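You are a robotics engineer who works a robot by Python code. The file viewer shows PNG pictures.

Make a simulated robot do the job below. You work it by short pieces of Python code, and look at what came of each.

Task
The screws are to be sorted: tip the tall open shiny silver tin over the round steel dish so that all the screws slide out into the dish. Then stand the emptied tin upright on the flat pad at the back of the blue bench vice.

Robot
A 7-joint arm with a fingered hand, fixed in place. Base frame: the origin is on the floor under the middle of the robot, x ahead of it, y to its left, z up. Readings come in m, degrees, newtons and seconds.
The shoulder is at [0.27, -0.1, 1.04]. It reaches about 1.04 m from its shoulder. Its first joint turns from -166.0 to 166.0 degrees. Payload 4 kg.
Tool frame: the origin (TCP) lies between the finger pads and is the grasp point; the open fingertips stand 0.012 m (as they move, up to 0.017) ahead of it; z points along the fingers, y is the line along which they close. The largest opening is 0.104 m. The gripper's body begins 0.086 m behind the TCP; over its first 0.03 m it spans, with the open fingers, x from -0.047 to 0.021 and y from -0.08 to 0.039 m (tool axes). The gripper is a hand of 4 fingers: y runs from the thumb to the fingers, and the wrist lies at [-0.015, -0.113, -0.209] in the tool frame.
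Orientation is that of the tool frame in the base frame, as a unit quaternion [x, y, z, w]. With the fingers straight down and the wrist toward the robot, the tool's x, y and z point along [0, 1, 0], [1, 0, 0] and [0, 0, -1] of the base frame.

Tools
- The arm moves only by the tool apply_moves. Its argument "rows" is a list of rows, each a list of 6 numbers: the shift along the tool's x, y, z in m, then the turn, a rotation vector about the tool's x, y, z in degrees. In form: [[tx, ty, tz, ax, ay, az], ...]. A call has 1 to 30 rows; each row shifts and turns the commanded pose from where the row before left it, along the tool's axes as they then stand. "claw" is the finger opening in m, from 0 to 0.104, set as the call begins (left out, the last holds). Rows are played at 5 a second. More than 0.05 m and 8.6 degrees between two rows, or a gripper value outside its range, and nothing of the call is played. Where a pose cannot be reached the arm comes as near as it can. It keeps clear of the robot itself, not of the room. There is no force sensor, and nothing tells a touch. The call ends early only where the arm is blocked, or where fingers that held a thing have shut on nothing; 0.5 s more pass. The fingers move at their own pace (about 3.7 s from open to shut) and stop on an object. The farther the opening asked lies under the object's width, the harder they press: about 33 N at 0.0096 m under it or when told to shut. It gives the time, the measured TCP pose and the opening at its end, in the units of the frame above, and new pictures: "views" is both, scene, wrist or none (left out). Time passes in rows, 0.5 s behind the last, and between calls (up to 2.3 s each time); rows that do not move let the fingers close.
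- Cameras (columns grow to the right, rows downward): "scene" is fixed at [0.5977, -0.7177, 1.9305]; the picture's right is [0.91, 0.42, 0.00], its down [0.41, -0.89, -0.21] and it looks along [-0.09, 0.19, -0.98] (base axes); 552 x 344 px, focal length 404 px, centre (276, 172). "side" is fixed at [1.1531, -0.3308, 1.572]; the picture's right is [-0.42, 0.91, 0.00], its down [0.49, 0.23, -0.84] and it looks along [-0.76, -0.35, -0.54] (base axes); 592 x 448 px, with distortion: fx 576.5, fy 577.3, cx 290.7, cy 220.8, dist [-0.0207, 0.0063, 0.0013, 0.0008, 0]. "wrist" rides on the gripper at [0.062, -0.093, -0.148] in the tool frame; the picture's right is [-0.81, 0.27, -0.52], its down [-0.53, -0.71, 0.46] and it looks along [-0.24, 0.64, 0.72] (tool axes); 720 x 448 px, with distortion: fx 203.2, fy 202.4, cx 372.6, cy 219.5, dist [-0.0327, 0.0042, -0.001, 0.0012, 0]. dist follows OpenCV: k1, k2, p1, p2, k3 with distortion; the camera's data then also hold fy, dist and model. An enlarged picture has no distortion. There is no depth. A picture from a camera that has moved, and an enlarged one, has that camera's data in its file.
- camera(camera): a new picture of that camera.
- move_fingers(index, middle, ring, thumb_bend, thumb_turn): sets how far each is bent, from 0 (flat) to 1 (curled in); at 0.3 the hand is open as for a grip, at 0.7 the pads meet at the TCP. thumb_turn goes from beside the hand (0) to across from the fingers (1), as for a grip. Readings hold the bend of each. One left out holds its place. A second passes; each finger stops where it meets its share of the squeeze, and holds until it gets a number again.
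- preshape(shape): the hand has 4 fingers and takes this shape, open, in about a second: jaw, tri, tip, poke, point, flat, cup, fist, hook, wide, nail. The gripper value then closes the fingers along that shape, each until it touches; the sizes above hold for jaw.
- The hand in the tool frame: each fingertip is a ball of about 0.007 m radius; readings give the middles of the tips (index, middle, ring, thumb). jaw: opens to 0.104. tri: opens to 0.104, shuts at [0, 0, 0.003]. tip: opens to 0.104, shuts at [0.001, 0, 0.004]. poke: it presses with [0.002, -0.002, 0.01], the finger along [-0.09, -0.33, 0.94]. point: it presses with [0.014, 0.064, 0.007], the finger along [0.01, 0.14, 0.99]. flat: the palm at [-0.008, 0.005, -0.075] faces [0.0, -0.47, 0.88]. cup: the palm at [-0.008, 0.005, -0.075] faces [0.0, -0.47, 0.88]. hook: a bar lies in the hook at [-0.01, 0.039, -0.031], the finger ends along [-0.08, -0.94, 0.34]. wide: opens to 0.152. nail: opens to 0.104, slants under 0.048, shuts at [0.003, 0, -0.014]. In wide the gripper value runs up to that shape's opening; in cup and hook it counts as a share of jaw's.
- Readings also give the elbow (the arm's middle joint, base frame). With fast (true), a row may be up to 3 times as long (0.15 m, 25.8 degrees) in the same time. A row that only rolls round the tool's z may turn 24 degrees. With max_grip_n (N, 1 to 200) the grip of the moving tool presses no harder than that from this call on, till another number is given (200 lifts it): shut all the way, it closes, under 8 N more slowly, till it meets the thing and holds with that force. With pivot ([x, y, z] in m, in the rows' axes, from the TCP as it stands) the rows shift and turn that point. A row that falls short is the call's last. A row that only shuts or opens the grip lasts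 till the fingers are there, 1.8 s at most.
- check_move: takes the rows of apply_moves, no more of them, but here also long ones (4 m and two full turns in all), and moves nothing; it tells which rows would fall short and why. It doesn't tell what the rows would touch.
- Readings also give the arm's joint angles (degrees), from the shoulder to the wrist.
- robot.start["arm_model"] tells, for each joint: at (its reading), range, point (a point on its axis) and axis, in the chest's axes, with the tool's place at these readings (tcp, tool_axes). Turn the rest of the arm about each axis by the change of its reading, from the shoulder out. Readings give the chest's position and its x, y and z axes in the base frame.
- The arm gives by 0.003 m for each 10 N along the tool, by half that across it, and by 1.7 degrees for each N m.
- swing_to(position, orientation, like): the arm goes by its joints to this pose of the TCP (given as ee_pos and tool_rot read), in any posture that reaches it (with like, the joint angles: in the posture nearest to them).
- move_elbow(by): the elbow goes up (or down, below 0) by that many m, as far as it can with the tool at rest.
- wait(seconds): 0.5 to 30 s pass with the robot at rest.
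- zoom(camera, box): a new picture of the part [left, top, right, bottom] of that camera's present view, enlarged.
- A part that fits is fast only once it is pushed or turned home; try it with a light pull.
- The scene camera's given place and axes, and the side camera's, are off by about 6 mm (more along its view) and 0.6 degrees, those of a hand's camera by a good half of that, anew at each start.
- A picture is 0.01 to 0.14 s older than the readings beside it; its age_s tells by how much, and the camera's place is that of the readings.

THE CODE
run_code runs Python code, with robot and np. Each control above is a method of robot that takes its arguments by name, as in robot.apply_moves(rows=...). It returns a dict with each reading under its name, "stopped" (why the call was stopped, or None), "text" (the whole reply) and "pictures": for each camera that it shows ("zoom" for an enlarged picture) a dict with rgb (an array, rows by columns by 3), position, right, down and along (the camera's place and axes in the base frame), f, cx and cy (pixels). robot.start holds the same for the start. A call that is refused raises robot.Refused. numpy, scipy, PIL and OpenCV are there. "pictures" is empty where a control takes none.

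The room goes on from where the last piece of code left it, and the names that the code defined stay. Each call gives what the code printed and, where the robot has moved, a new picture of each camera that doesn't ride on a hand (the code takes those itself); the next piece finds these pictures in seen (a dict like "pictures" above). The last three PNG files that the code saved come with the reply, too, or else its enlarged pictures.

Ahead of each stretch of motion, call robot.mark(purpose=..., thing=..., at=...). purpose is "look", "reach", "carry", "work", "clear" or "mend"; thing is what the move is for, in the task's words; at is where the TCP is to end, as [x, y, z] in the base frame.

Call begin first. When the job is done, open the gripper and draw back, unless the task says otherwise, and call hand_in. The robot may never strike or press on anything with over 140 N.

Request:
begin()

```text
The code runs in /workdir/runs/start0.
t: 0.0
ee_pos: [0.1988, -0.4553, 1.2553]
tool_rot: [0.707, 0.707, 0.0, 0.0]
width: 0.1037
shape: jaw
bend: [0.3, 0.3, 0.3, 0.3, 0.97]
fingertips: [[0.0058, 0.0582, 0.0028], [-0.011, 0.0579, 0.0035], [-0.0284, 0.0587, -0.0002], [-0.0004, -0.0592, 0.0023]]
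joint angles: [7.0, -38.8, -67.8, 96.9, -0.3, 87.8, -73.4]
elbow: [0.0112, -0.1063, 1.3802]
chest position: [0.2708, -0.002, 1.0375]
chest axes: [[1.0, 0.0002, -0.0009], [-0.0002, 1.0, 0.0013], [0.0009, -0.0013, 1.0]]
at 0 s; pictures: scene, side
```

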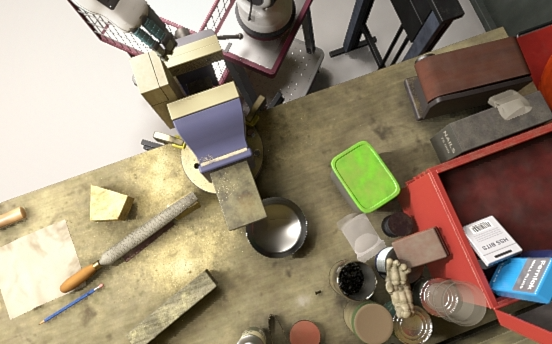

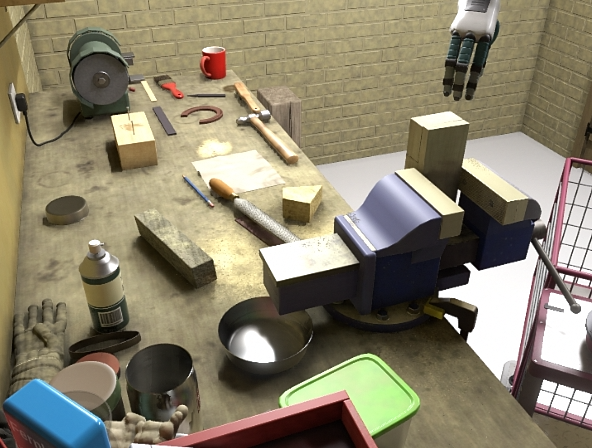

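```python
from PIL import Image
print(robot.start.keys())
print(robot.start['arm_model'])
for k,p in robot.start['pictures'].items():
    print(k,{a:b for a,b in p.items() if a!='rgb'})
def save(p,n):
    Image.fromarray(np.asarray(p['rgb']).astype(np.uint8)).save(n)
z1=robot.zoom(camera='scene',box=[170,130,450,344])['pictures']['zoom'];save(z1,'z1.png')
z2=robot.zoom(camera='side',box=[0,210,380,448])['pictures']['zoom'];save(z2,'z2.png')
w=robot.camera(camera='wrist')['pictures']['wrist'];save(w,'w.png')
for p in (z1,z2,w): print(p['rgb'].shape,{a:b for a,b in p.items() if a!='rgb'})
```

```text
dict_keys(['stopped', 'text', 't', 'ee_pos', 'tool_rot', 'width', 'shape', 'bend', 'fingertips', 'joint angles', 'elbow', 'chest position', 'chest axes', 'pictures', 'arm_model'])
{'at': [7.04, -38.83, -67.85, 96.85, -0.28, 87.76, -73.38], 'range': [[-164.0, 164.0], [-84.0, 118.0], [-147.0, 147.0], [2.0, 147.0], [-164.0, 164.0], [-115.0, 115.0], [-172.0, 172.0]], 'point': [[-0.0008, -0.0988, -0.1429], [-0.0009, -0.0986, 0.0011], [-0.0802, -0.0887, 0.1001], [-0.258, -0.1038, 0.3406], [-0.2517, -0.2205, 0.3899], [-0.1876, -0.4653, 0.4266], [-0.1454, -0.4654, 0.3707]], 'axis': [[0.0009, -0.0013, -1.0], [0.1226, 0.9925, -0.0012], [-0.623, 0.0779, 0.7784], [0.7618, 0.2865, 0.581], [0.2508, -0.9574, 0.1433], [0.7647, 0.2867, 0.5771], [0.6029, -0.0023, -0.7978]], 'slides': [False, False, False, False, False, False, False], 'tcp': [-0.0738, -0.4508, 0.2175], 'tool_axes': [[0.0008, 1.0, -0.0023], [1.0, -0.0008, 0.0013], [0.0013, -0.0023, -1.0]]}
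scene {'position': array([ 0.5977, -0.7177,  1.9305]), 'right': array([0.9086, 0.4176, 0.    ]), 'down': array([ 0.4082, -0.8882, -0.2111]), 'along': array([-0.0881,  0.1918, -0.9775]), 'f': 403.5, 'cx': 276.0, 'cy': 172.0, 'age_s': 0.021}
wrist {'position': array([ 0.1049, -0.3908,  1.4024]), 'right': array([ 0.2755, -0.8108,  0.5165]), 'down': array([-0.7136, -0.5325, -0.4552]), 'along': array([ 0.6441, -0.2433, -0.7253]), 'f': 203.2, 'cx': 372.6, 'cy': 219.5, 'fy': 202.4, 'dist': array([-0.0327,  0.0042, -0.001 ,  0.0012,  0.    ]), 'model': 'radial', 'age_s': 0.036}
side {'position': array([ 1.1531, -0.3308,  1.572 ]), 'right': array([-0.4208,  0.9072,  0.    ]), 'down': array([ 0.489 ,  0.2268, -0.8422]), 'along': array([-0.7641, -0.3544, -0.5391]), 'f': 576.5, 'cx': 290.7, 'cy': 220.8, 'fy': 577.3, 'dist': array([-0.0207,  0.0063,  0.0013,  0.0008,  0.    ]), 'model': 'radial', 'age_s': 0.034}
(344, 552, 3) {'position': array([ 0.5977, -0.7177,  1.9305]), 'right': array([0.9086, 0.4176, 0.    ]), 'down': array([ 0.4082, -0.8882, -0.2111]), 'along': array([-0.0881,  0.1918, -0.9775]), 'f': 648.6, 'cx': 221.3, 'cy': 67.5, 'age_s': 0.021}
(450, 592, 3) {'position': array([ 1.1531, -0.3308,  1.572 ]), 'right': array([-0.4208,  0.9072,  0.    ]), 'down': array([ 0.489 ,  0.2268, -0.8422]), 'along': array([-0.7641, -0.3544, -0.5391]), 'f': 892.3, 'cx': 453.6, 'cy': 90.6, 'age_s': 0.034}
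(448, 720, 3) {'position': array([ 0.1049, -0.3908,  1.4024]), 'right': array([ 0.2755, -0.8108,  0.5165]), 'down': array([-0.7136, -0.5325, -0.4552]), 'along': array([ 0.6441, -0.2433, -0.7253]), 'f': 203.2, 'cx': 372.6, 'cy': 219.5, 'fy': 202.4, 'dist': array([-0.0327,  0.0042, -0.001 ,  0.0012,  0.    ]), 'model': 'radial', 'age_s': 0.036}
at 0 s; pictures: z1.png, z2.png, w.png
```

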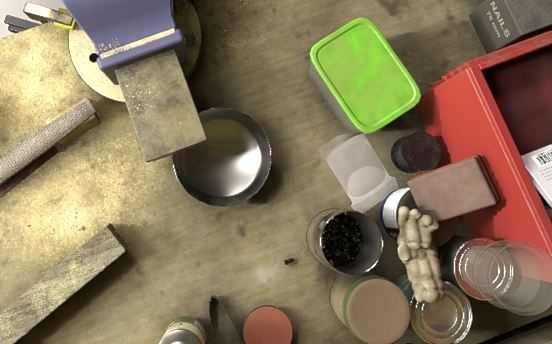

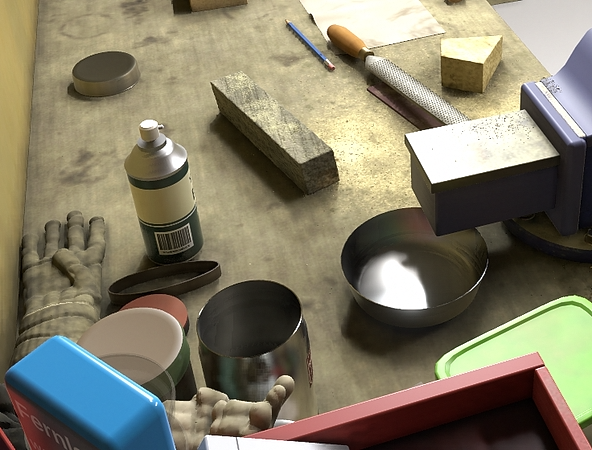

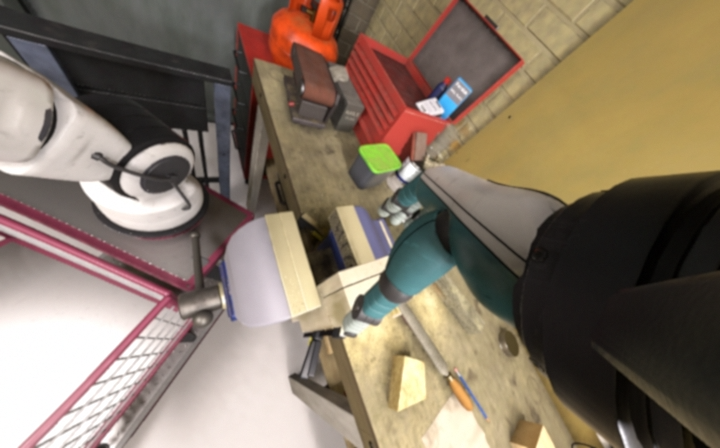

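```python
def Z(cam,box,n,up=2):
    p=robot.zoom(camera=cam,box=box)['pictures']['zoom']
    p=dict(p)
    im=Image.fromarray(np.asarray(p['rgb']).astype(np.uint8))
    if up!=1:
        im=im.resize((im.width*up,im.height*up),Image.BICUBIC)
        p['f']*=up;p['cx']=p['cx']*up;p['cy']=p['cy']*up
        p['rgb']=np.array(im)
    im.save(n);print(n,im.size,p['f'],p['cx'],p['cy'])
    return p
A1=Z('scene',[300,220,460,320],'a1.png')
B1=Z('side',[70,320,240,448],'b1.png')
W1=Z('wrist',[340,100,500,200],'w1.png')
```

```text
a1.png (1104, 688) 2776.2 -163.6 -330.2
b1.png (1184, 900) 3984.4 1534.4 -679.6
w1.png (1440, 900) 1780.0 295.8 1071.2
at 0 s; pictures: a1.png, b1.png, w1.png
```

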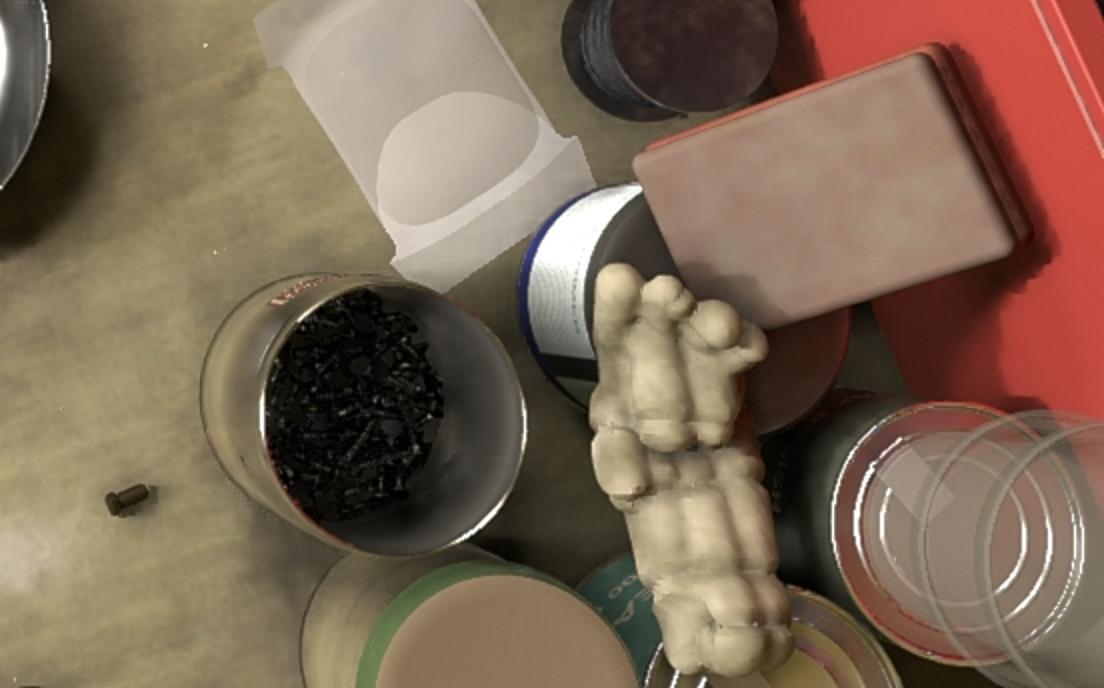

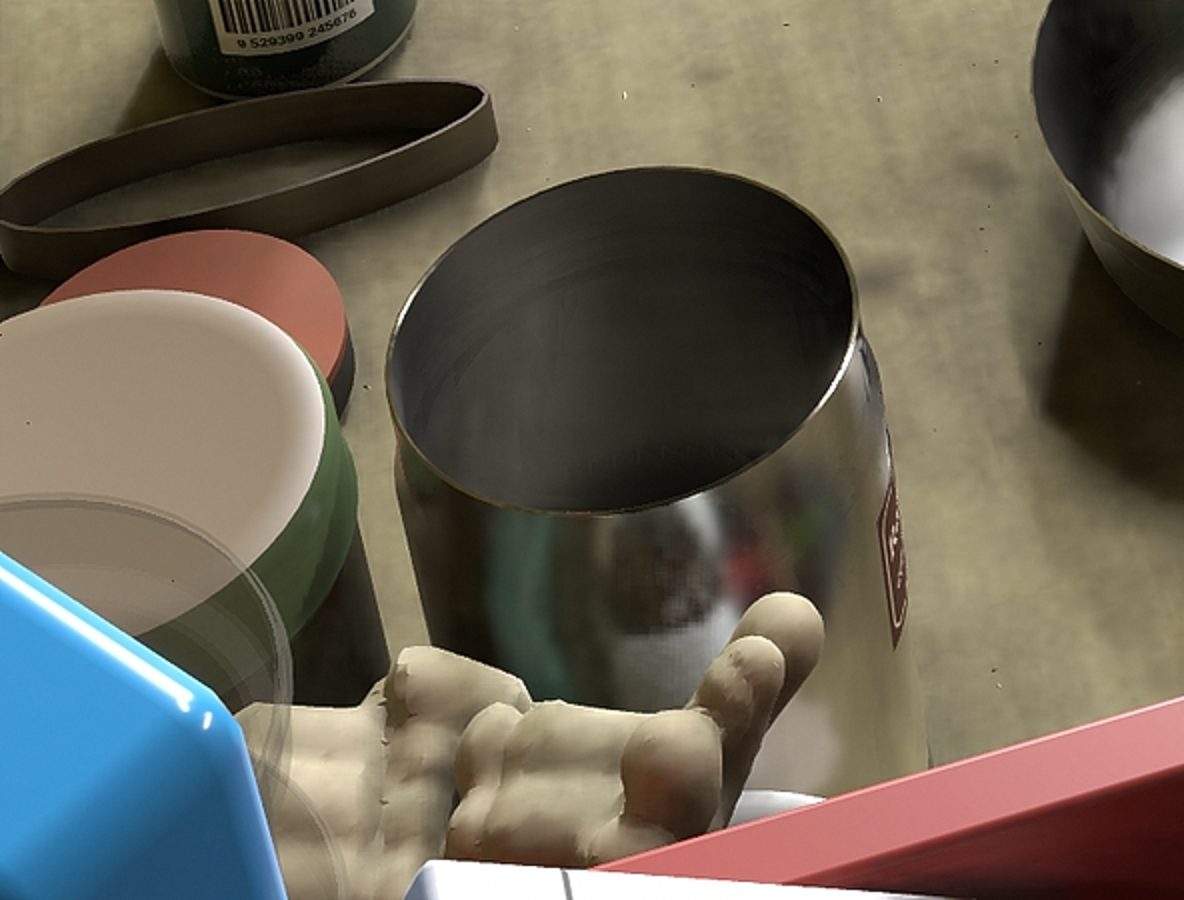

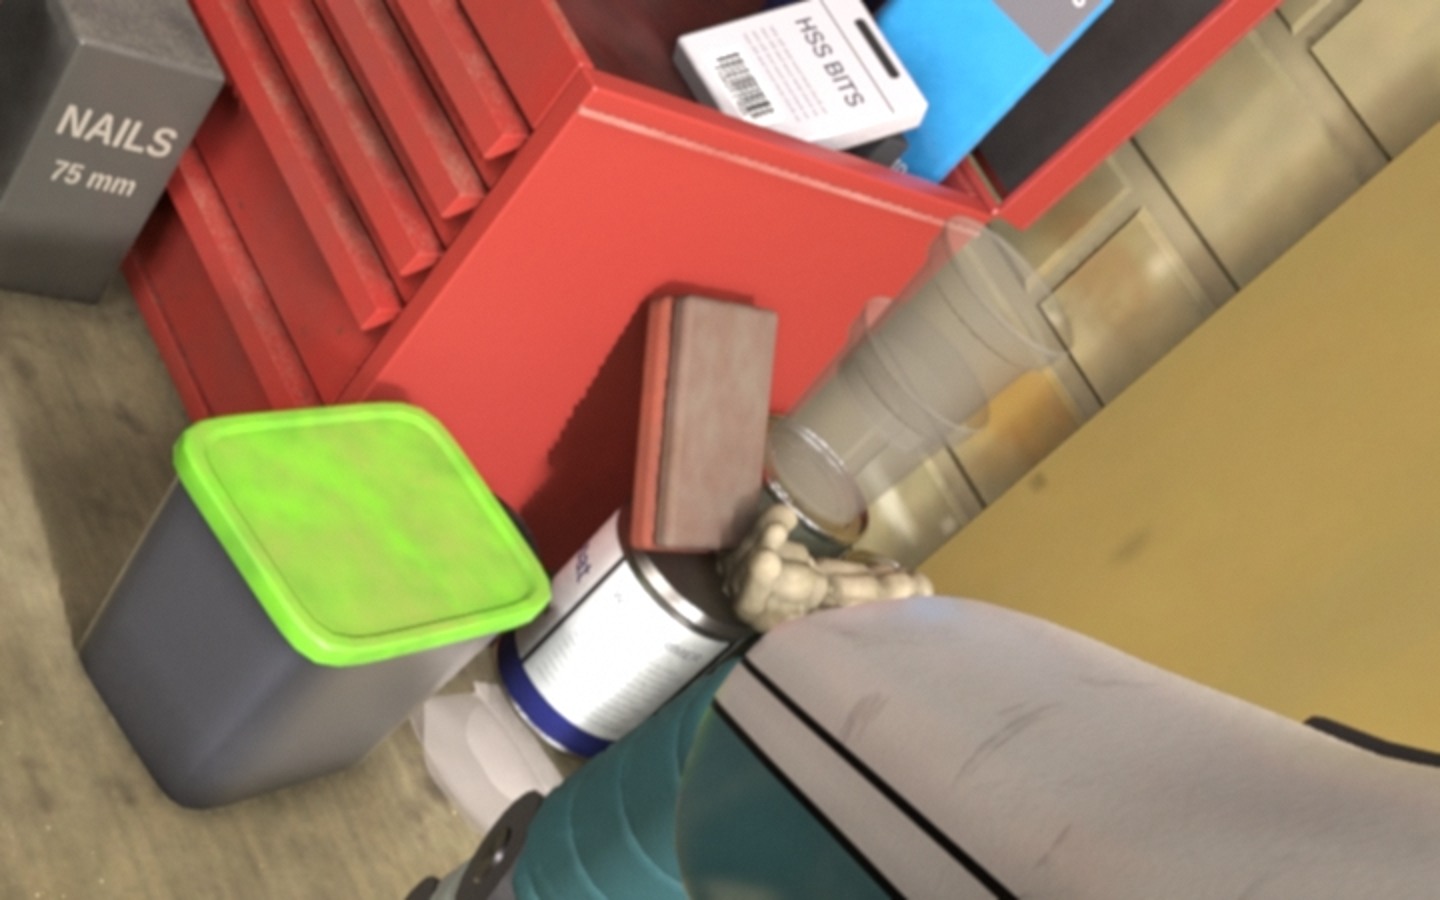

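```python
A2=Z('scene',[170,150,346,260],'a2.png')
B2=Z('side',[200,220,410,380],'b2.png')
A3=Z('scene',[220,200,450,344],'a3.png')
```

```text
a2.png (1104, 688) 2523.8 664.6 137.6
b2.png (1184, 900) 3245.4 511.4 4.4
a3.png (1104, 688) 1927.8 270.2 -133.8
at 0 s; pictures: a2.png, b2.png, a3.png
```

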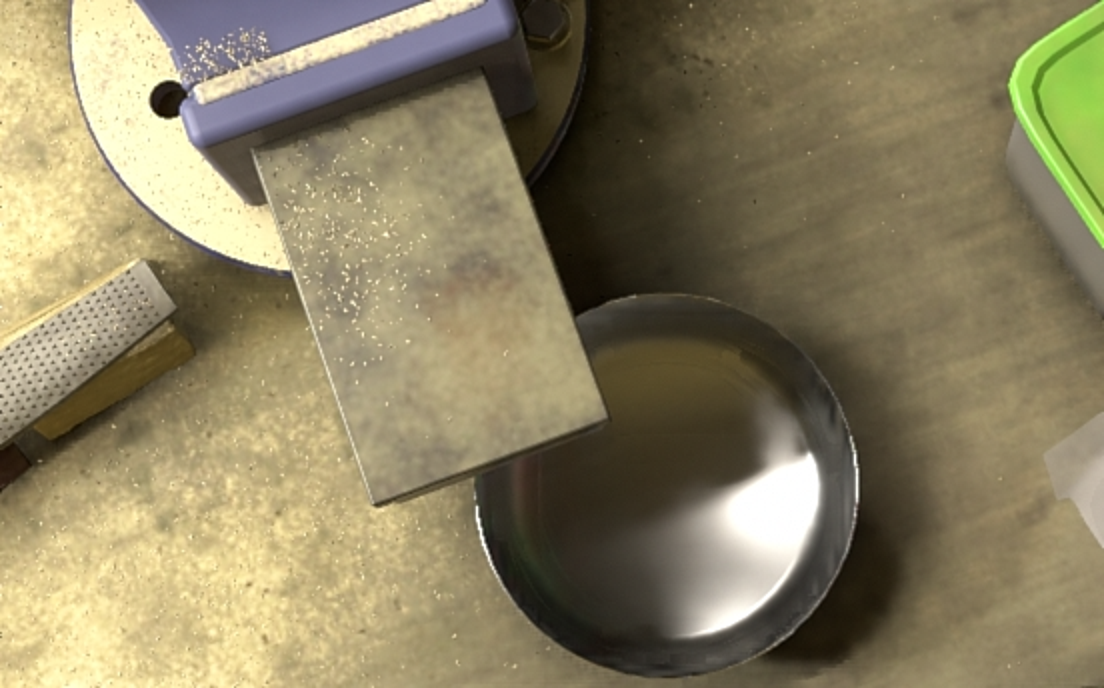

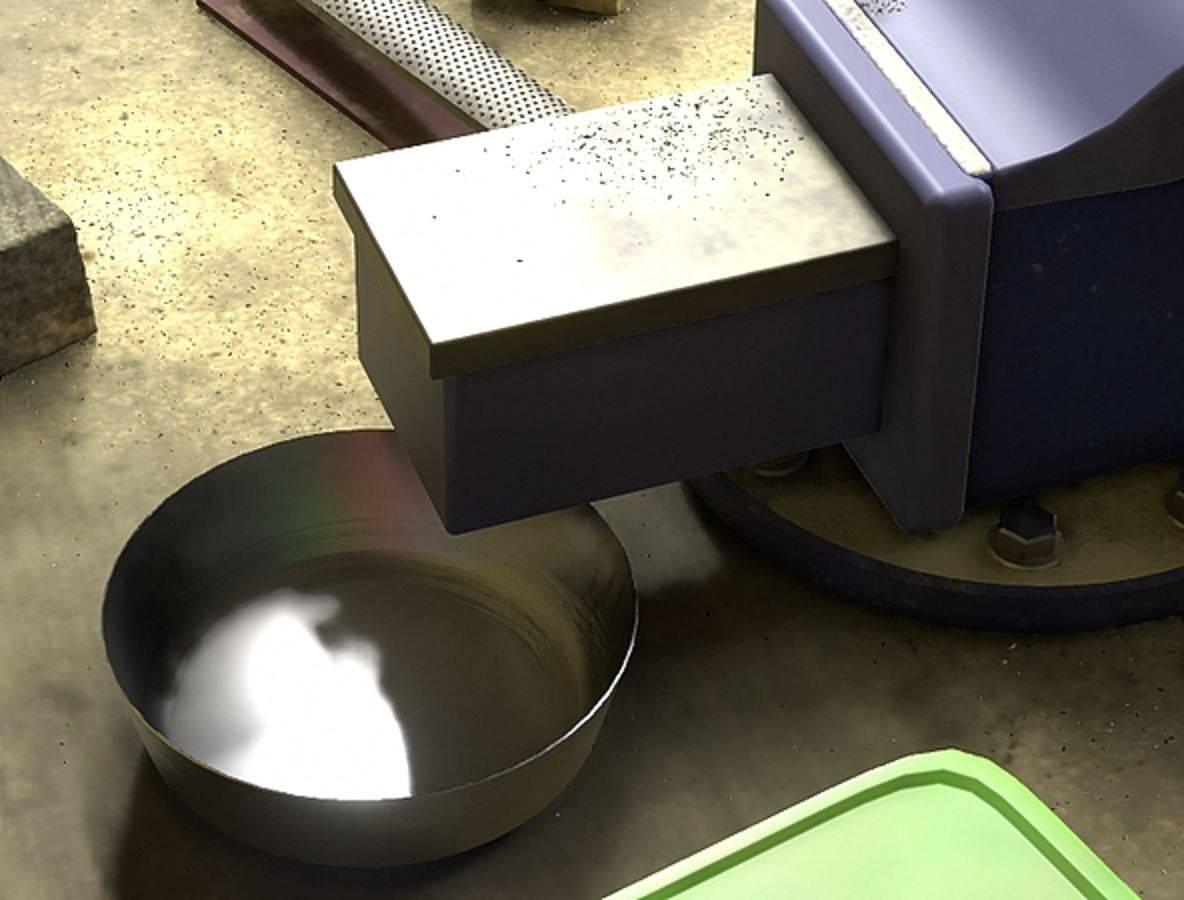

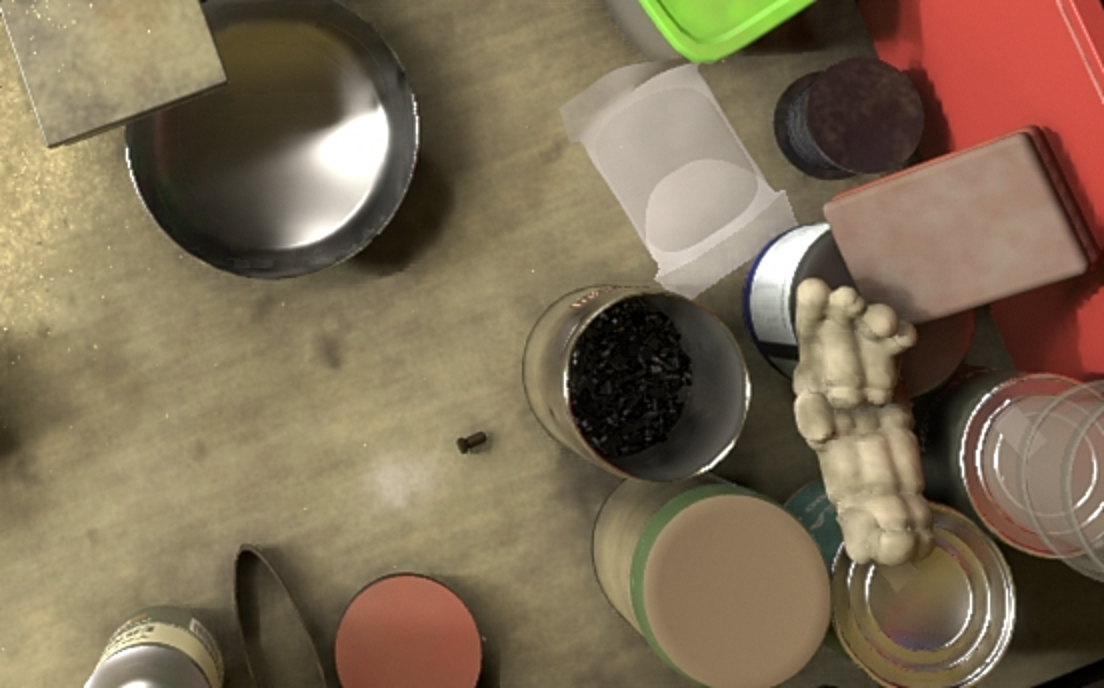

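```python
import cv2
from scipy.optimize import least_squares
from scipy.spatial.transform import Rotation as Rot
np.set_printoptions(precision=4,suppress=True,linewidth=160)
def ray(p,u,v):
    if 'dist' in p:
        K=np.array([[p['f'],0,p['cx']],[0,p['fy'],p['cy']],[0,0,1]])
        x,y=cv2.undistortPoints(np.array([[[u,v]]],float),K,np.array(p['dist']))[0,0]
    else: x,y=(u-p['cx'])/p['f'],(v-p['cy'])/p['f']
    d=p['right']*x+p['down']*y+p['along'];return p['position'],d/np.linalg.norm(d)
def proj(p,X):
    X=np.atleast_2d(X)-p['position']
    c=np.stack([X@p['right'],X@p['down'],X@p['along']],1)
    if 'dist' in p:
        K=np.array([[p['f'],0,p['cx']],[0,p['fy'],p['cy']],[0,0,1]])
        return cv2.projectPoints(c,np.zeros(3),np.zeros(3),K,np.array(p['dist']))[0][:,0]
    return np.stack([c[:,0]/c[:,2]*p['f']+p['cx'],c[:,1]/c[:,2]*p['f']+p['cy']],1)
def onz(p,u,v,z):
    o,d=ray(p,u,v);return o+d*(z-o[2])/d[2]
def tri(*obs):
    A=np.zeros((3,3));b=np.zeros(3);rs=[ray(*o) for o in obs]
    for o,d in rs:
        M=np.eye(3)-np.outer(d,d);A+=M;b+=M@o
    X=np.linalg.solve(A,b)
    return X,[round(float(np.linalg.norm(np.cross(X-o,d))),4) for o,d in rs]
def circ(obs,x0):
    def r(x):
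        return [np.linalg.norm(onz(p,u,v,x[2])[:2]-x[:2])-x[3] for p,pts in obs for u,v in pts]
    s=least_squares(r,x0);return s.x,np.abs(s.fun).max()
def circz(p,pts,z):
    P=np.array([onz(p,u,v,z)[:2] for u,v in pts])
    s=least_squares(lambda x:np.linalg.norm(P-x[:2],axis=1)-x[2],[*P.mean(0),.05]);return s.x,np.abs(s.fun).max()
print('pad')
pad=[]
for a,b in [((373,503),(335,163)),((608,417),(432,344)),((483,69),(897,239)),((252,149),(770,74))]:
    X,e=tri((A2,*a),(B2,*b));pad.append(X);print(X,e)
pad=np.array(pad)
tinA=[(262,410),(527,425),(390,282),(400,556),(300,320),(490,330),(485,521),(305,517)]
tinB=[(387,375),(860,310),(665,167),(585,515),(430,268),(800,205),(790,438),(450,483)]
print('tin',circ([(A1,tinA),(B1,tinB)],[.8,-.7,1,.045]))
dishA=[(475,495),(858,480),(660,293),(670,677),(800,345),(800,625),(530,622)]
dishB=[(103,620),(637,610),(360,430),(360,800),(180,487),(590,505),(560,740),(190,760)]
print('dish',circ([(A2,dishA),(B2,dishB)],[.6,-.7,.9,.08]))
for z in (.95,1.0,1.02,1.05):
    print(z,circz(A1,tinA,z),circz(B1,tinB,z))
S0=robot.start['pictures']['scene'];D0=robot.start['pictures']['side'];W0=robot.start['pictures']['wrist']
print('pencil eraser',tri((S0,102,286),(D0,213,206)))
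print('pencil tip',tri((S0,38,324),(D0,182,177)))
print('paper corner',tri((S0,66,220),(D0,283,187)))
print('stain',tri((A3,328,350),(B1,985,172)))
print('jar',circ([(A3,[(645,590),(830,590),(738,494),(675,520),(800,522),(675,660),(805,655)]),(B1,[(150,290),(325,420),(290,335),(270,545),(150,625),(0,322)])],[.85,-.75,1,.045]))
```

```text
pad
[ 0.4764 -0.7029  1.0238] [0.0015, 0.0015]
[ 0.5397 -0.6404  1.0236] [0.0013, 0.0013]
[ 0.4433 -0.5425  1.024 ] [0.0019, 0.0019]
[ 0.3791 -0.6053  1.0231] [0.0018, 0.0018]
tin (array([ 0.7722, -0.6855,  1.0435,  0.0408]), np.float64(0.0015164014726944189))
dish (array([ 0.566 , -0.6476,  0.9496,  0.074 ]), np.float64(0.0018821249633112352))
0.95 (array([ 0.7914, -0.6832,  0.0451]), np.float64(0.0003061602715367165)) (array([ 0.704 , -0.747 ,  0.0479]), np.float64(0.00038724465253480583))
1.0 (array([ 0.7816, -0.685 ,  0.0428]), np.float64(0.0002905478147853524)) (array([ 0.7401, -0.7136,  0.0441]), np.float64(0.0003561156615063746))
1.02 (array([ 0.7776, -0.6857,  0.0419]), np.float64(0.0002843028320951152)) (array([ 0.7545, -0.7002,  0.0425]), np.float64(0.0003436640651356543))
1.05 (array([ 0.7717, -0.6868,  0.0405]), np.float64(0.00027493535813340186)) (array([ 0.7762, -0.6801,  0.0402]), np.float64(0.00032498667054065705))
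pencil eraser (array([ 0.2376, -0.9493,  0.9123]), [0.0039, 0.0039])
pencil tip (array([ 0.1408, -1.094 ,  0.9053]), [0.0014, 0.0014])
paper corner (array([ 0.0704, -0.853 ,  0.8984]), [0.0003, 0.0003])
stain (array([ 0.6298, -0.7235,  0.9374]), [0.0145, 0.0145])
jar (array([ 0.8363, -0.7508,  1.0443,  0.0401]), np.float64(0.002254983600243156))
at 0 s; pictures: none, as the robot has not moved
```

```python
A4=Z('scene',[100,10,340,200],'a4.png')
B4=Z('side',[300,90,592,340],'b4.png')
B5=Z('side',[0,220,260,448],'b5.png')
```

```text
a4.png (1104, 688) 1461.2 754.8 586.6
b4.png (1184, 900) 2069.2 87.4 472.2
b5.png (1184, 900) 2265.6 1200.0 3.6
at 0 s; pictures: a4.png, b4.png, b5.png
```

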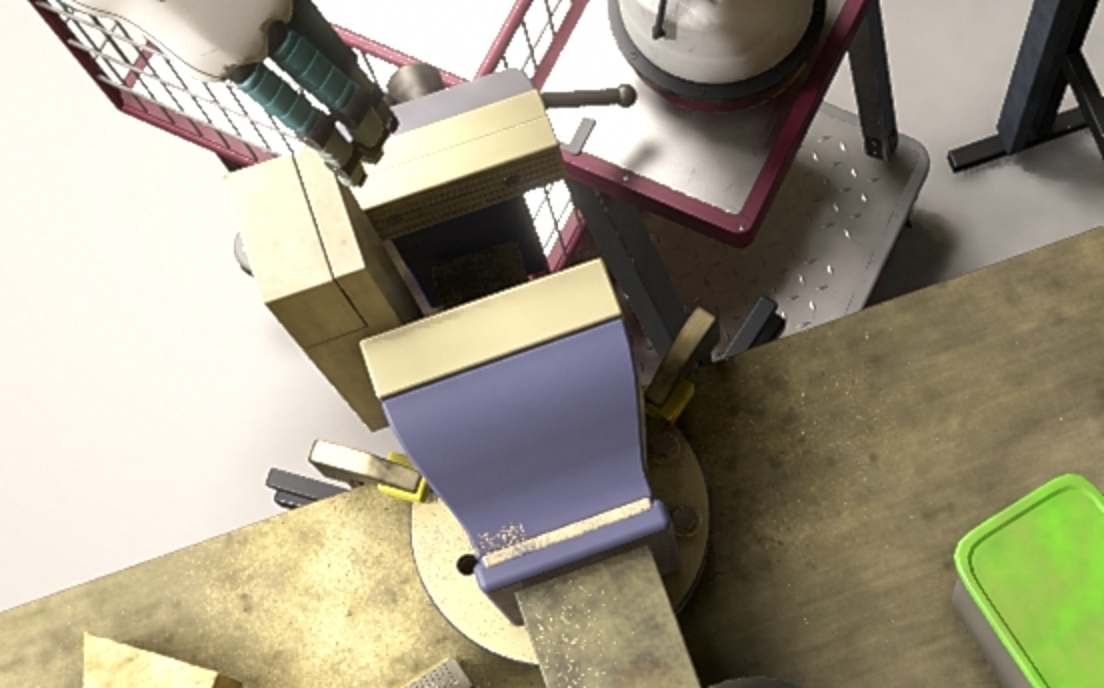

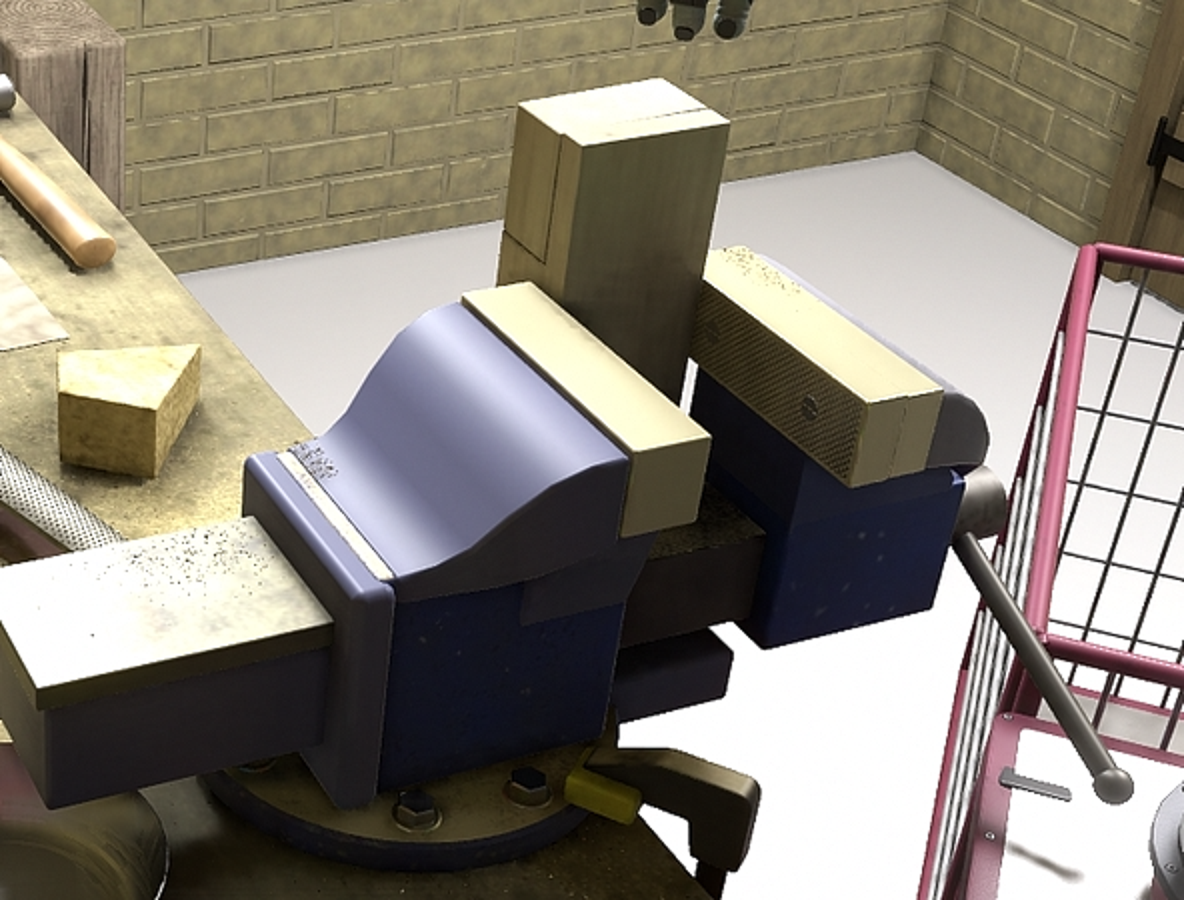

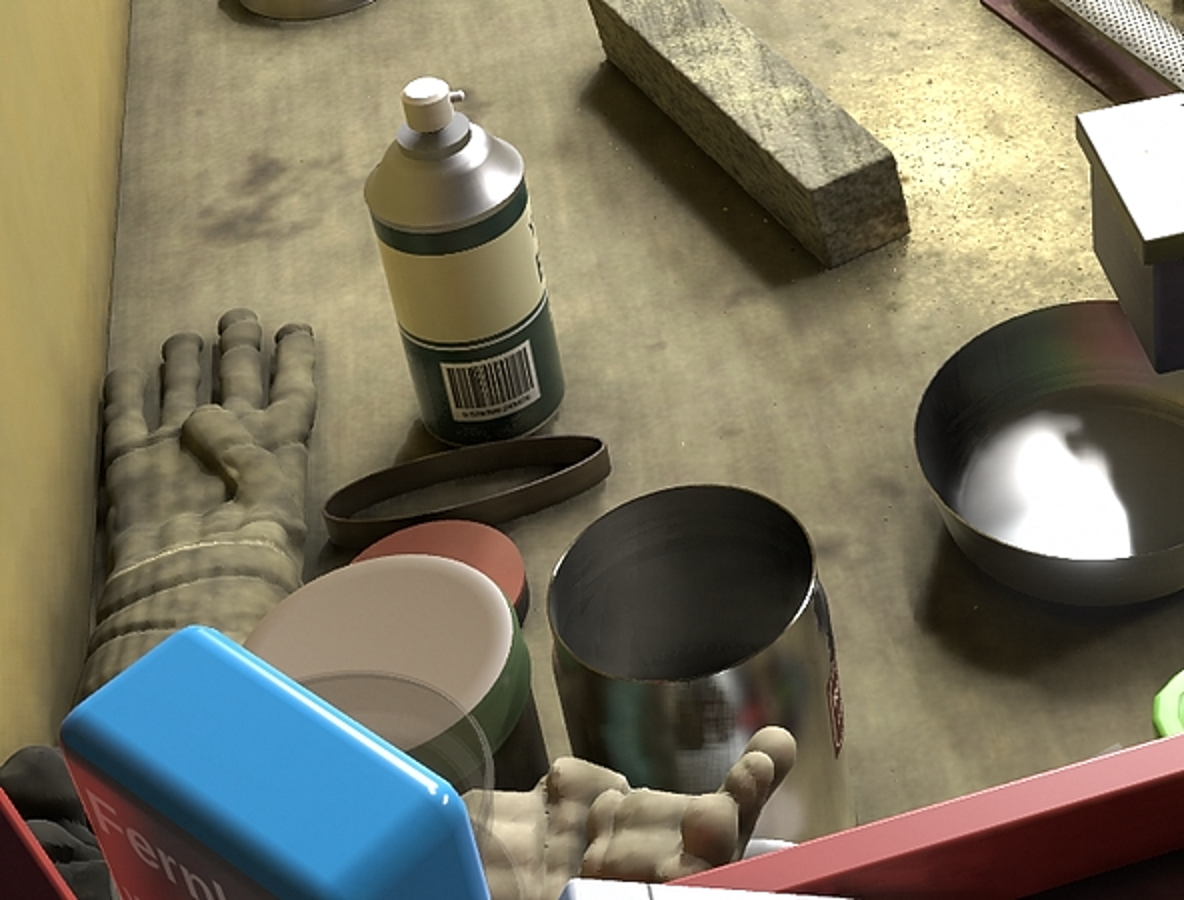

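```python
for n,a,b in [('jaw1',(381,400),(462,294)),('jaw2',(361,342),(528,282)),('jaw3',(601,259),(710,435)),('jaw4',(621,318),(630,450)),
 ('wood1',(267,303),(518,103)),('wood2',(364,268),(582,147)),('wood3',(226,177),(660,78)),('fj',(559,147),(866,403)),('fj2',(540,92),(941,390)),
 ('step1',(484,562),(280,455)),('step2',(650,503),(390,578)),('handle',(626,95),(1113,785)),('bolt',(683,518),(416,802))]:
    print(n,tri((A4,*a),(B4,*b)))
print('glove tip',tri((A1,618,285),(B1,780,625)))
print('glove tip2',tri((A1,668,295),(B1,750,665)))
print('glove tip3',tri((A1,717,325),(B1,672,750)))
print('glove thumb',tri((A1,620,480),(B1,430,670)))
print('green corner',tri((A2,1012,80),(B2,950,750)),tri((A2,1012,80),(W1,178,440)))
print('green corner',tri((A3,700,60),(W1,330,660)),tri((S0,366,212),(D0,280,400)))
print('green corner',tri((S0,332,161),(D0,370,355)), tri((S0,332,161),(W1,330,660)))
for u in [(332,161),(365,141),(399,190),(366,212)]: print(onz(S0,*u,1.0))
print('toolbox corner',tri((S0,433,169),(D0,347,392)),tri((S0,433,169),(W1,590,70)))
print('sand block',tri((A1,637,160),(W1,660,545)),tri((A1,925,52),(W1,685,298)))
print('beam bottom', [onz(B2,455,533,z) for z in (.95,.96,.97)])
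print('dish bottom',[circz(B2,[(370,867),(230,830),(500,838),(170,780),(570,780)],z) for z in (.895,.9,.905)])
print('spray base',onz(B5,492,400,.9), [onz(B5,425,88,z) for z in (1.0,1.03,1.05,1.08)], onz(A3,160,660,.9))
print('red tin',tri((A3,408,648),(B5,440,580)))
print('tin base',[circz(A1,[(200,395),(215,330),(265,285),(225,470),(320,271)],z) for z in (.895,.9,.905)])
print('jar base',[circz(A1,[(300,640),(315,590),(345,555)],z) for z in (.9,)])
print('paint base',[circz(A1,[(518,300),(535,235),(590,190),(540,370),(575,405)],z) for z in (.9,)])
print('paint top',[circz(A1,[(585,290),(600,240),(640,197),(597,350)],z) for z in (1.0,1.02,1.04)])
print('bag',[onz(A3,*u,.9) for u in [(562,108),(690,62),(795,215),(690,297)]])
print('screw',onz(A3,472,441,.9))
print('wall',onz(B5,130,0,.9),onz(B5,85,650,.9))
print('batten',onz(B5,830,267,.9),onz(B5,908,235,.9))
print('finger',tri((A4,388,122),(B4,730,25)),tri((A4,372,152),(B4,685,28)),tri((A4,355,177),(B4,650,12)))
```

```text
jaw1 (array([ 0.2726, -0.5427,  1.1049]), [0.0028, 0.0028])
jaw2 (array([ 0.2451, -0.5163,  1.1046]), [0.0017, 0.0017])
jaw3 (array([ 0.3527, -0.4082,  1.1049]), [0.0015, 0.0015])
jaw4 (array([ 0.3802, -0.4371,  1.1051]), [0.002, 0.002])
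wood1 (array([ 0.2222, -0.537 ,  1.1855]), [0.002, 0.002])
wood2 (array([ 0.2606, -0.4968,  1.1854]), [0.002, 0.002])
wood3 (array([ 0.1664, -0.4812,  1.1871]), [0.0021, 0.0021])
fj (array([ 0.2961, -0.3513,  1.1044]), [0.002, 0.002])
fj2 (array([ 0.2684, -0.3223,  1.1035]), [0.0018, 0.0018])
step1 (array([ 0.3584, -0.5995,  1.0477]), [0.0011, 0.0011])
step2 (array([ 0.4353, -0.5214,  1.0488]), [0.0023, 0.0023])
handle (array([ 0.2506, -0.2016,  0.902 ]), [0.0011, 0.0011])
bolt (array([ 0.4406, -0.497 ,  0.9339]), [0.0014, 0.0014])
glove tip (array([ 0.8187, -0.6203,  1.0514]), [0.001, 0.001])
glove tip2 (array([ 0.8317, -0.617 ,  1.058 ]), [0.0015, 0.0015])
glove tip3 (array([ 0.8491, -0.6193,  1.0568]), [0.0012, 0.0012])
glove thumb (array([ 0.8431, -0.6733,  1.0402]), [0.0015, 0.0015])
green corner (array([ 0.6232, -0.4658,  1.0237]), [0.0006, 0.0006]) (array([ 0.6307, -0.4282,  1.0293]), [0.039, 0.039])
green corner (array([ 0.7603, -0.5087,  0.9071]), [0.0088, 0.0088]) (array([ 0.7384, -0.538 ,  1.022 ]), [0.0007, 0.0007])
green corner (array([ 0.6231, -0.4624,  1.0226]), [0.0007, 0.0007]) (array([ 0.62  , -0.469 ,  1.0206]), [0.0081, 0.0081])
[ 0.6234 -0.4554  1.    ]
[ 0.6761 -0.3768  1.    ]
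[ 0.7929 -0.4542  1.    ]
[ 0.7422 -0.5342  1.    ]
toolbox corner (array([ 0.806 , -0.4336,  1.1583]), [0.0016, 0.0016]) (array([ 0.804 , -0.4367,  1.1584]), [0.0043, 0.0043])
sand block (array([ 0.8152, -0.583 ,  1.0261]), [0.004, 0.004]) (array([ 0.8656, -0.5283,  1.0934]), [0.0047, 0.0047])
beam bottom [array([ 0.5303, -0.6373,  0.95  ]), array([ 0.5403, -0.6324,  0.96  ]), array([ 0.5503, -0.6274,  0.97  ])]
dish bottom [(array([ 0.5475, -0.6551,  0.0655]), np.float64(0.0006548087295838029)), (array([ 0.552 , -0.6527,  0.065 ]), np.float64(0.0006499726240032921)), (array([ 0.5565, -0.6503,  0.0645]), np.float64(0.000645136518226494))]
spray base [ 0.6176 -0.9164  0.9   ] [array([ 0.5496, -0.9888,  1.    ]), array([ 0.5812, -0.9543,  1.03  ]), array([ 0.6023, -0.9313,  1.05  ]), array([ 0.634 , -0.8968,  1.08  ])] [ 0.6248 -0.9092  0.9   ]
red tin (array([ 0.7297, -0.8458,  0.9299]), [0.003, 0.003])
tin base [(array([ 0.7756, -0.6852,  0.0439]), np.float64(0.00041312069969589443)), (array([ 0.7747, -0.6853,  0.0437]), np.float64(0.00041112591109324775)), (array([ 0.7738, -0.6855,  0.0435]), np.float64(0.0004091311226598615))]
jar base [(array([ 0.8394, -0.7529,  0.0415]), np.float64(1.7067340596366165e-11))]
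paint base [(array([ 0.866 , -0.6078,  0.0431]), np.float64(8.708382405497872e-05))]
paint top [(array([ 0.8606, -0.609 ,  0.0394]), np.float64(0.0001745739074584876)), (array([ 0.8549, -0.6114,  0.0386]), np.float64(0.00017082164723217913)), (array([ 0.8493, -0.6137,  0.0377]), np.float64(0.00016706938675902644))]
bag [array([ 0.701 , -0.5703,  0.9   ]), array([ 0.7537, -0.5191,  0.9   ]), array([ 0.8342, -0.5708,  0.9   ]), array([ 0.7998, -0.633 ,  0.9   ])]
screw [ 0.7252 -0.7467  0.9   ]
wall [ 0.4456 -1.3095  0.9   ] [ 0.7931 -0.9655  0.9   ]
batten [ 0.4795 -0.8331  0.9   ] [ 0.4437 -0.8126  0.9   ]
finger (array([ 0.265 , -0.4408,  1.2537]), [0.0023, 0.0023]) (array([ 0.264 , -0.4585,  1.2497]), [0.0012, 0.0012]) (array([ 0.2644, -0.4751,  1.2541]), [0.0021, 0.0021])
at 0 s; pictures: none, as the robot has not moved
```

```python
AM=robot.start['arm_model'];CH=np.array(robot.start['chest position']);CA=np.array(robot.start['chest axes']).T
q0=np.array(AM['at']);PT=np.array(AM['point']);AX=np.array(AM['axis']);AX/=np.linalg.norm(AX,axis=1)[:,None]
RNG=np.array(AM['range'])
def fk(q):
    R=np.eye(3);t=np.zeros(3);P=[]
    for i in range(7):
        P.append(R@PT[i]+t)
        Ri=Rot.from_rotvec(AX[i]*np.radians(q[i]-q0[i])).as_matrix()
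        t=t+R@(PT[i]-Ri@PT[i]);R=R@Ri
    p=R@np.array(AM['tcp'])+t
    return CA@p+CH,CA@R@np.array(AM['tool_axes']).T,np.array(P)@CA.T+CH
print(fk(q0))
def swivel(P):
    s,e,w=P[1],P[3],P[5];l=(w-s)/np.linalg.norm(w-s);up=np.array([0,0,1.])-l[2]*l;up/=np.linalg.norm(up)
    r=np.cross(l,up);return np.degrees(np.arctan2((e-s)@r,(e-s)@up))
def ik(p,R,qi,sw=None):
    def r(q):
        a,b,P=fk(q)
        o=[*(a-p)*100,*Rot.from_matrix(b@R.T).as_rotvec()*30,*(q-qi)*1e-3]
        if sw is not None:o.append((swivel(P)-sw)*.05)
        return o
    s=least_squares(r,np.clip(qi,RNG[:,0]+.1,RNG[:,1]-.1),bounds=(RNG[:,0],RNG[:,1]));return s.x,np.linalg.norm(s.fun[:6])
U=np.array([1,1,0])/2**.5;V=np.array([1,-1,0])/2**.5;UP=np.array([0,0,1.])
def B(u,v,z):return u*U+v*V+z*UP
def uv(p):p=np.asarray(p);return np.stack([p@U,p@V,p@UP],-1)
def rz(a):return Rot.from_rotvec(UP*np.radians(a)).as_matrix()
def ra(ax,a):return Rot.from_rotvec(np.array(ax)/np.linalg.norm(ax)*np.radians(a)).as_matrix()
def Rgrasp(psi,al):
    z=rz(psi)@V;y=np.cross(z,UP);R=np.stack([UP,y,z],1)
    return ra(y,-al)@R
TIN=np.array([.772,-.6855,1.0435])
for sw in (-20,0,20,40):
    R=Rgrasp(33,10);q,e=ik(np.array([.775,-.686,1.0]),R,np.array([50,40,0,90,0,-40,0.]),sw);print(sw,q,e,uv(fk(q)[2][[3,5]]))
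    q,e=ik(np.array([.775,-.686,1.0]),R,q0,sw);print(sw,q,e)
print(R,swivel(fk(q0)[2]))
H1=Z('scene',[60,0,200,88],'h1.png');H2=Z('side',[400,0,550,112],'h2.png');H3=Z('wrist',[0,0,360,300],'h3.png',1)
```

```text
(array([ 0.1973, -0.4531,  1.2545]), array([[ 0.0006,  1.    ,  0.0004],
       [ 1.    , -0.0006, -0.001 ],
       [-0.001 ,  0.0004, -1.    ]]), array([[ 0.2699, -0.1006,  0.8945],
       [ 0.2699, -0.1006,  1.0385],
       [ 0.1907, -0.0908,  1.1376],
       [ 0.0131, -0.1063,  1.3782],
       [ 0.0195, -0.2231,  1.4273],
       [ 0.0837, -0.4679,  1.4637],
       [ 0.1258, -0.4679,  1.4077]]))
-20 [ 31.8506  45.9803 -28.2956 107.3525  -6.784  -53.3602 107.4216] 0.00030487596297917174 [[0.1762 0.587  1.3078]
 [0.0446 0.7963 1.0216]]
-20 [-102.472   -47.2841 -147.      107.4241   -0.8961  -50.5848   60.5527] 0.07650906392391943
0 [ 53.0487  42.2228   0.0446 107.3517  -4.5161 -51.6751  86.2222] 0.0002627473564061038 [[0.0757 0.5735 1.3256]
 [0.0446 0.7963 1.0216]]
0 [-102.4742  -47.3434 -147.      107.392    -0.9412  -50.6325   60.5595] 0.041556382199752044
20 [ 74.2354  45.9996  28.374  107.3519  -1.5776 -50.7653  64.5626] 0.0002125191329284277 [[-0.0246  0.5588  1.3077]
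 [ 0.0445  0.7963  1.0216]]
20 [-102.4764  -47.4027 -147.      107.3599   -0.9863  -50.6801   60.5663] 0.006637892608545686
40 [ 89.2955  55.7583  50.9782 107.353    1.6068 -50.7703  42.7157] 0.0001549255301267992 [[-0.1127  0.5448  1.2562]
 [ 0.0445  0.7963  1.0216]]
40 [ -90.6436  -55.8126 -128.9196  107.3532    1.6307  -50.7646   42.6005] 0.0006867357515902436
[[ 0.1699 -0.2079  0.9633]
 [-0.0361 -0.9781 -0.2048]
 [ 0.9848 -0.     -0.1736]] 56.606850262830115
h1.png (1104, 688) 3154.8 1693.4 1344.8
h2.png (1184, 900) 4506.2 -855.8 1744.6
h3.png (720, 450) 284.9 564.0 326.9
at 0 s; pictures: h1.png, h2.png, h3.png
```

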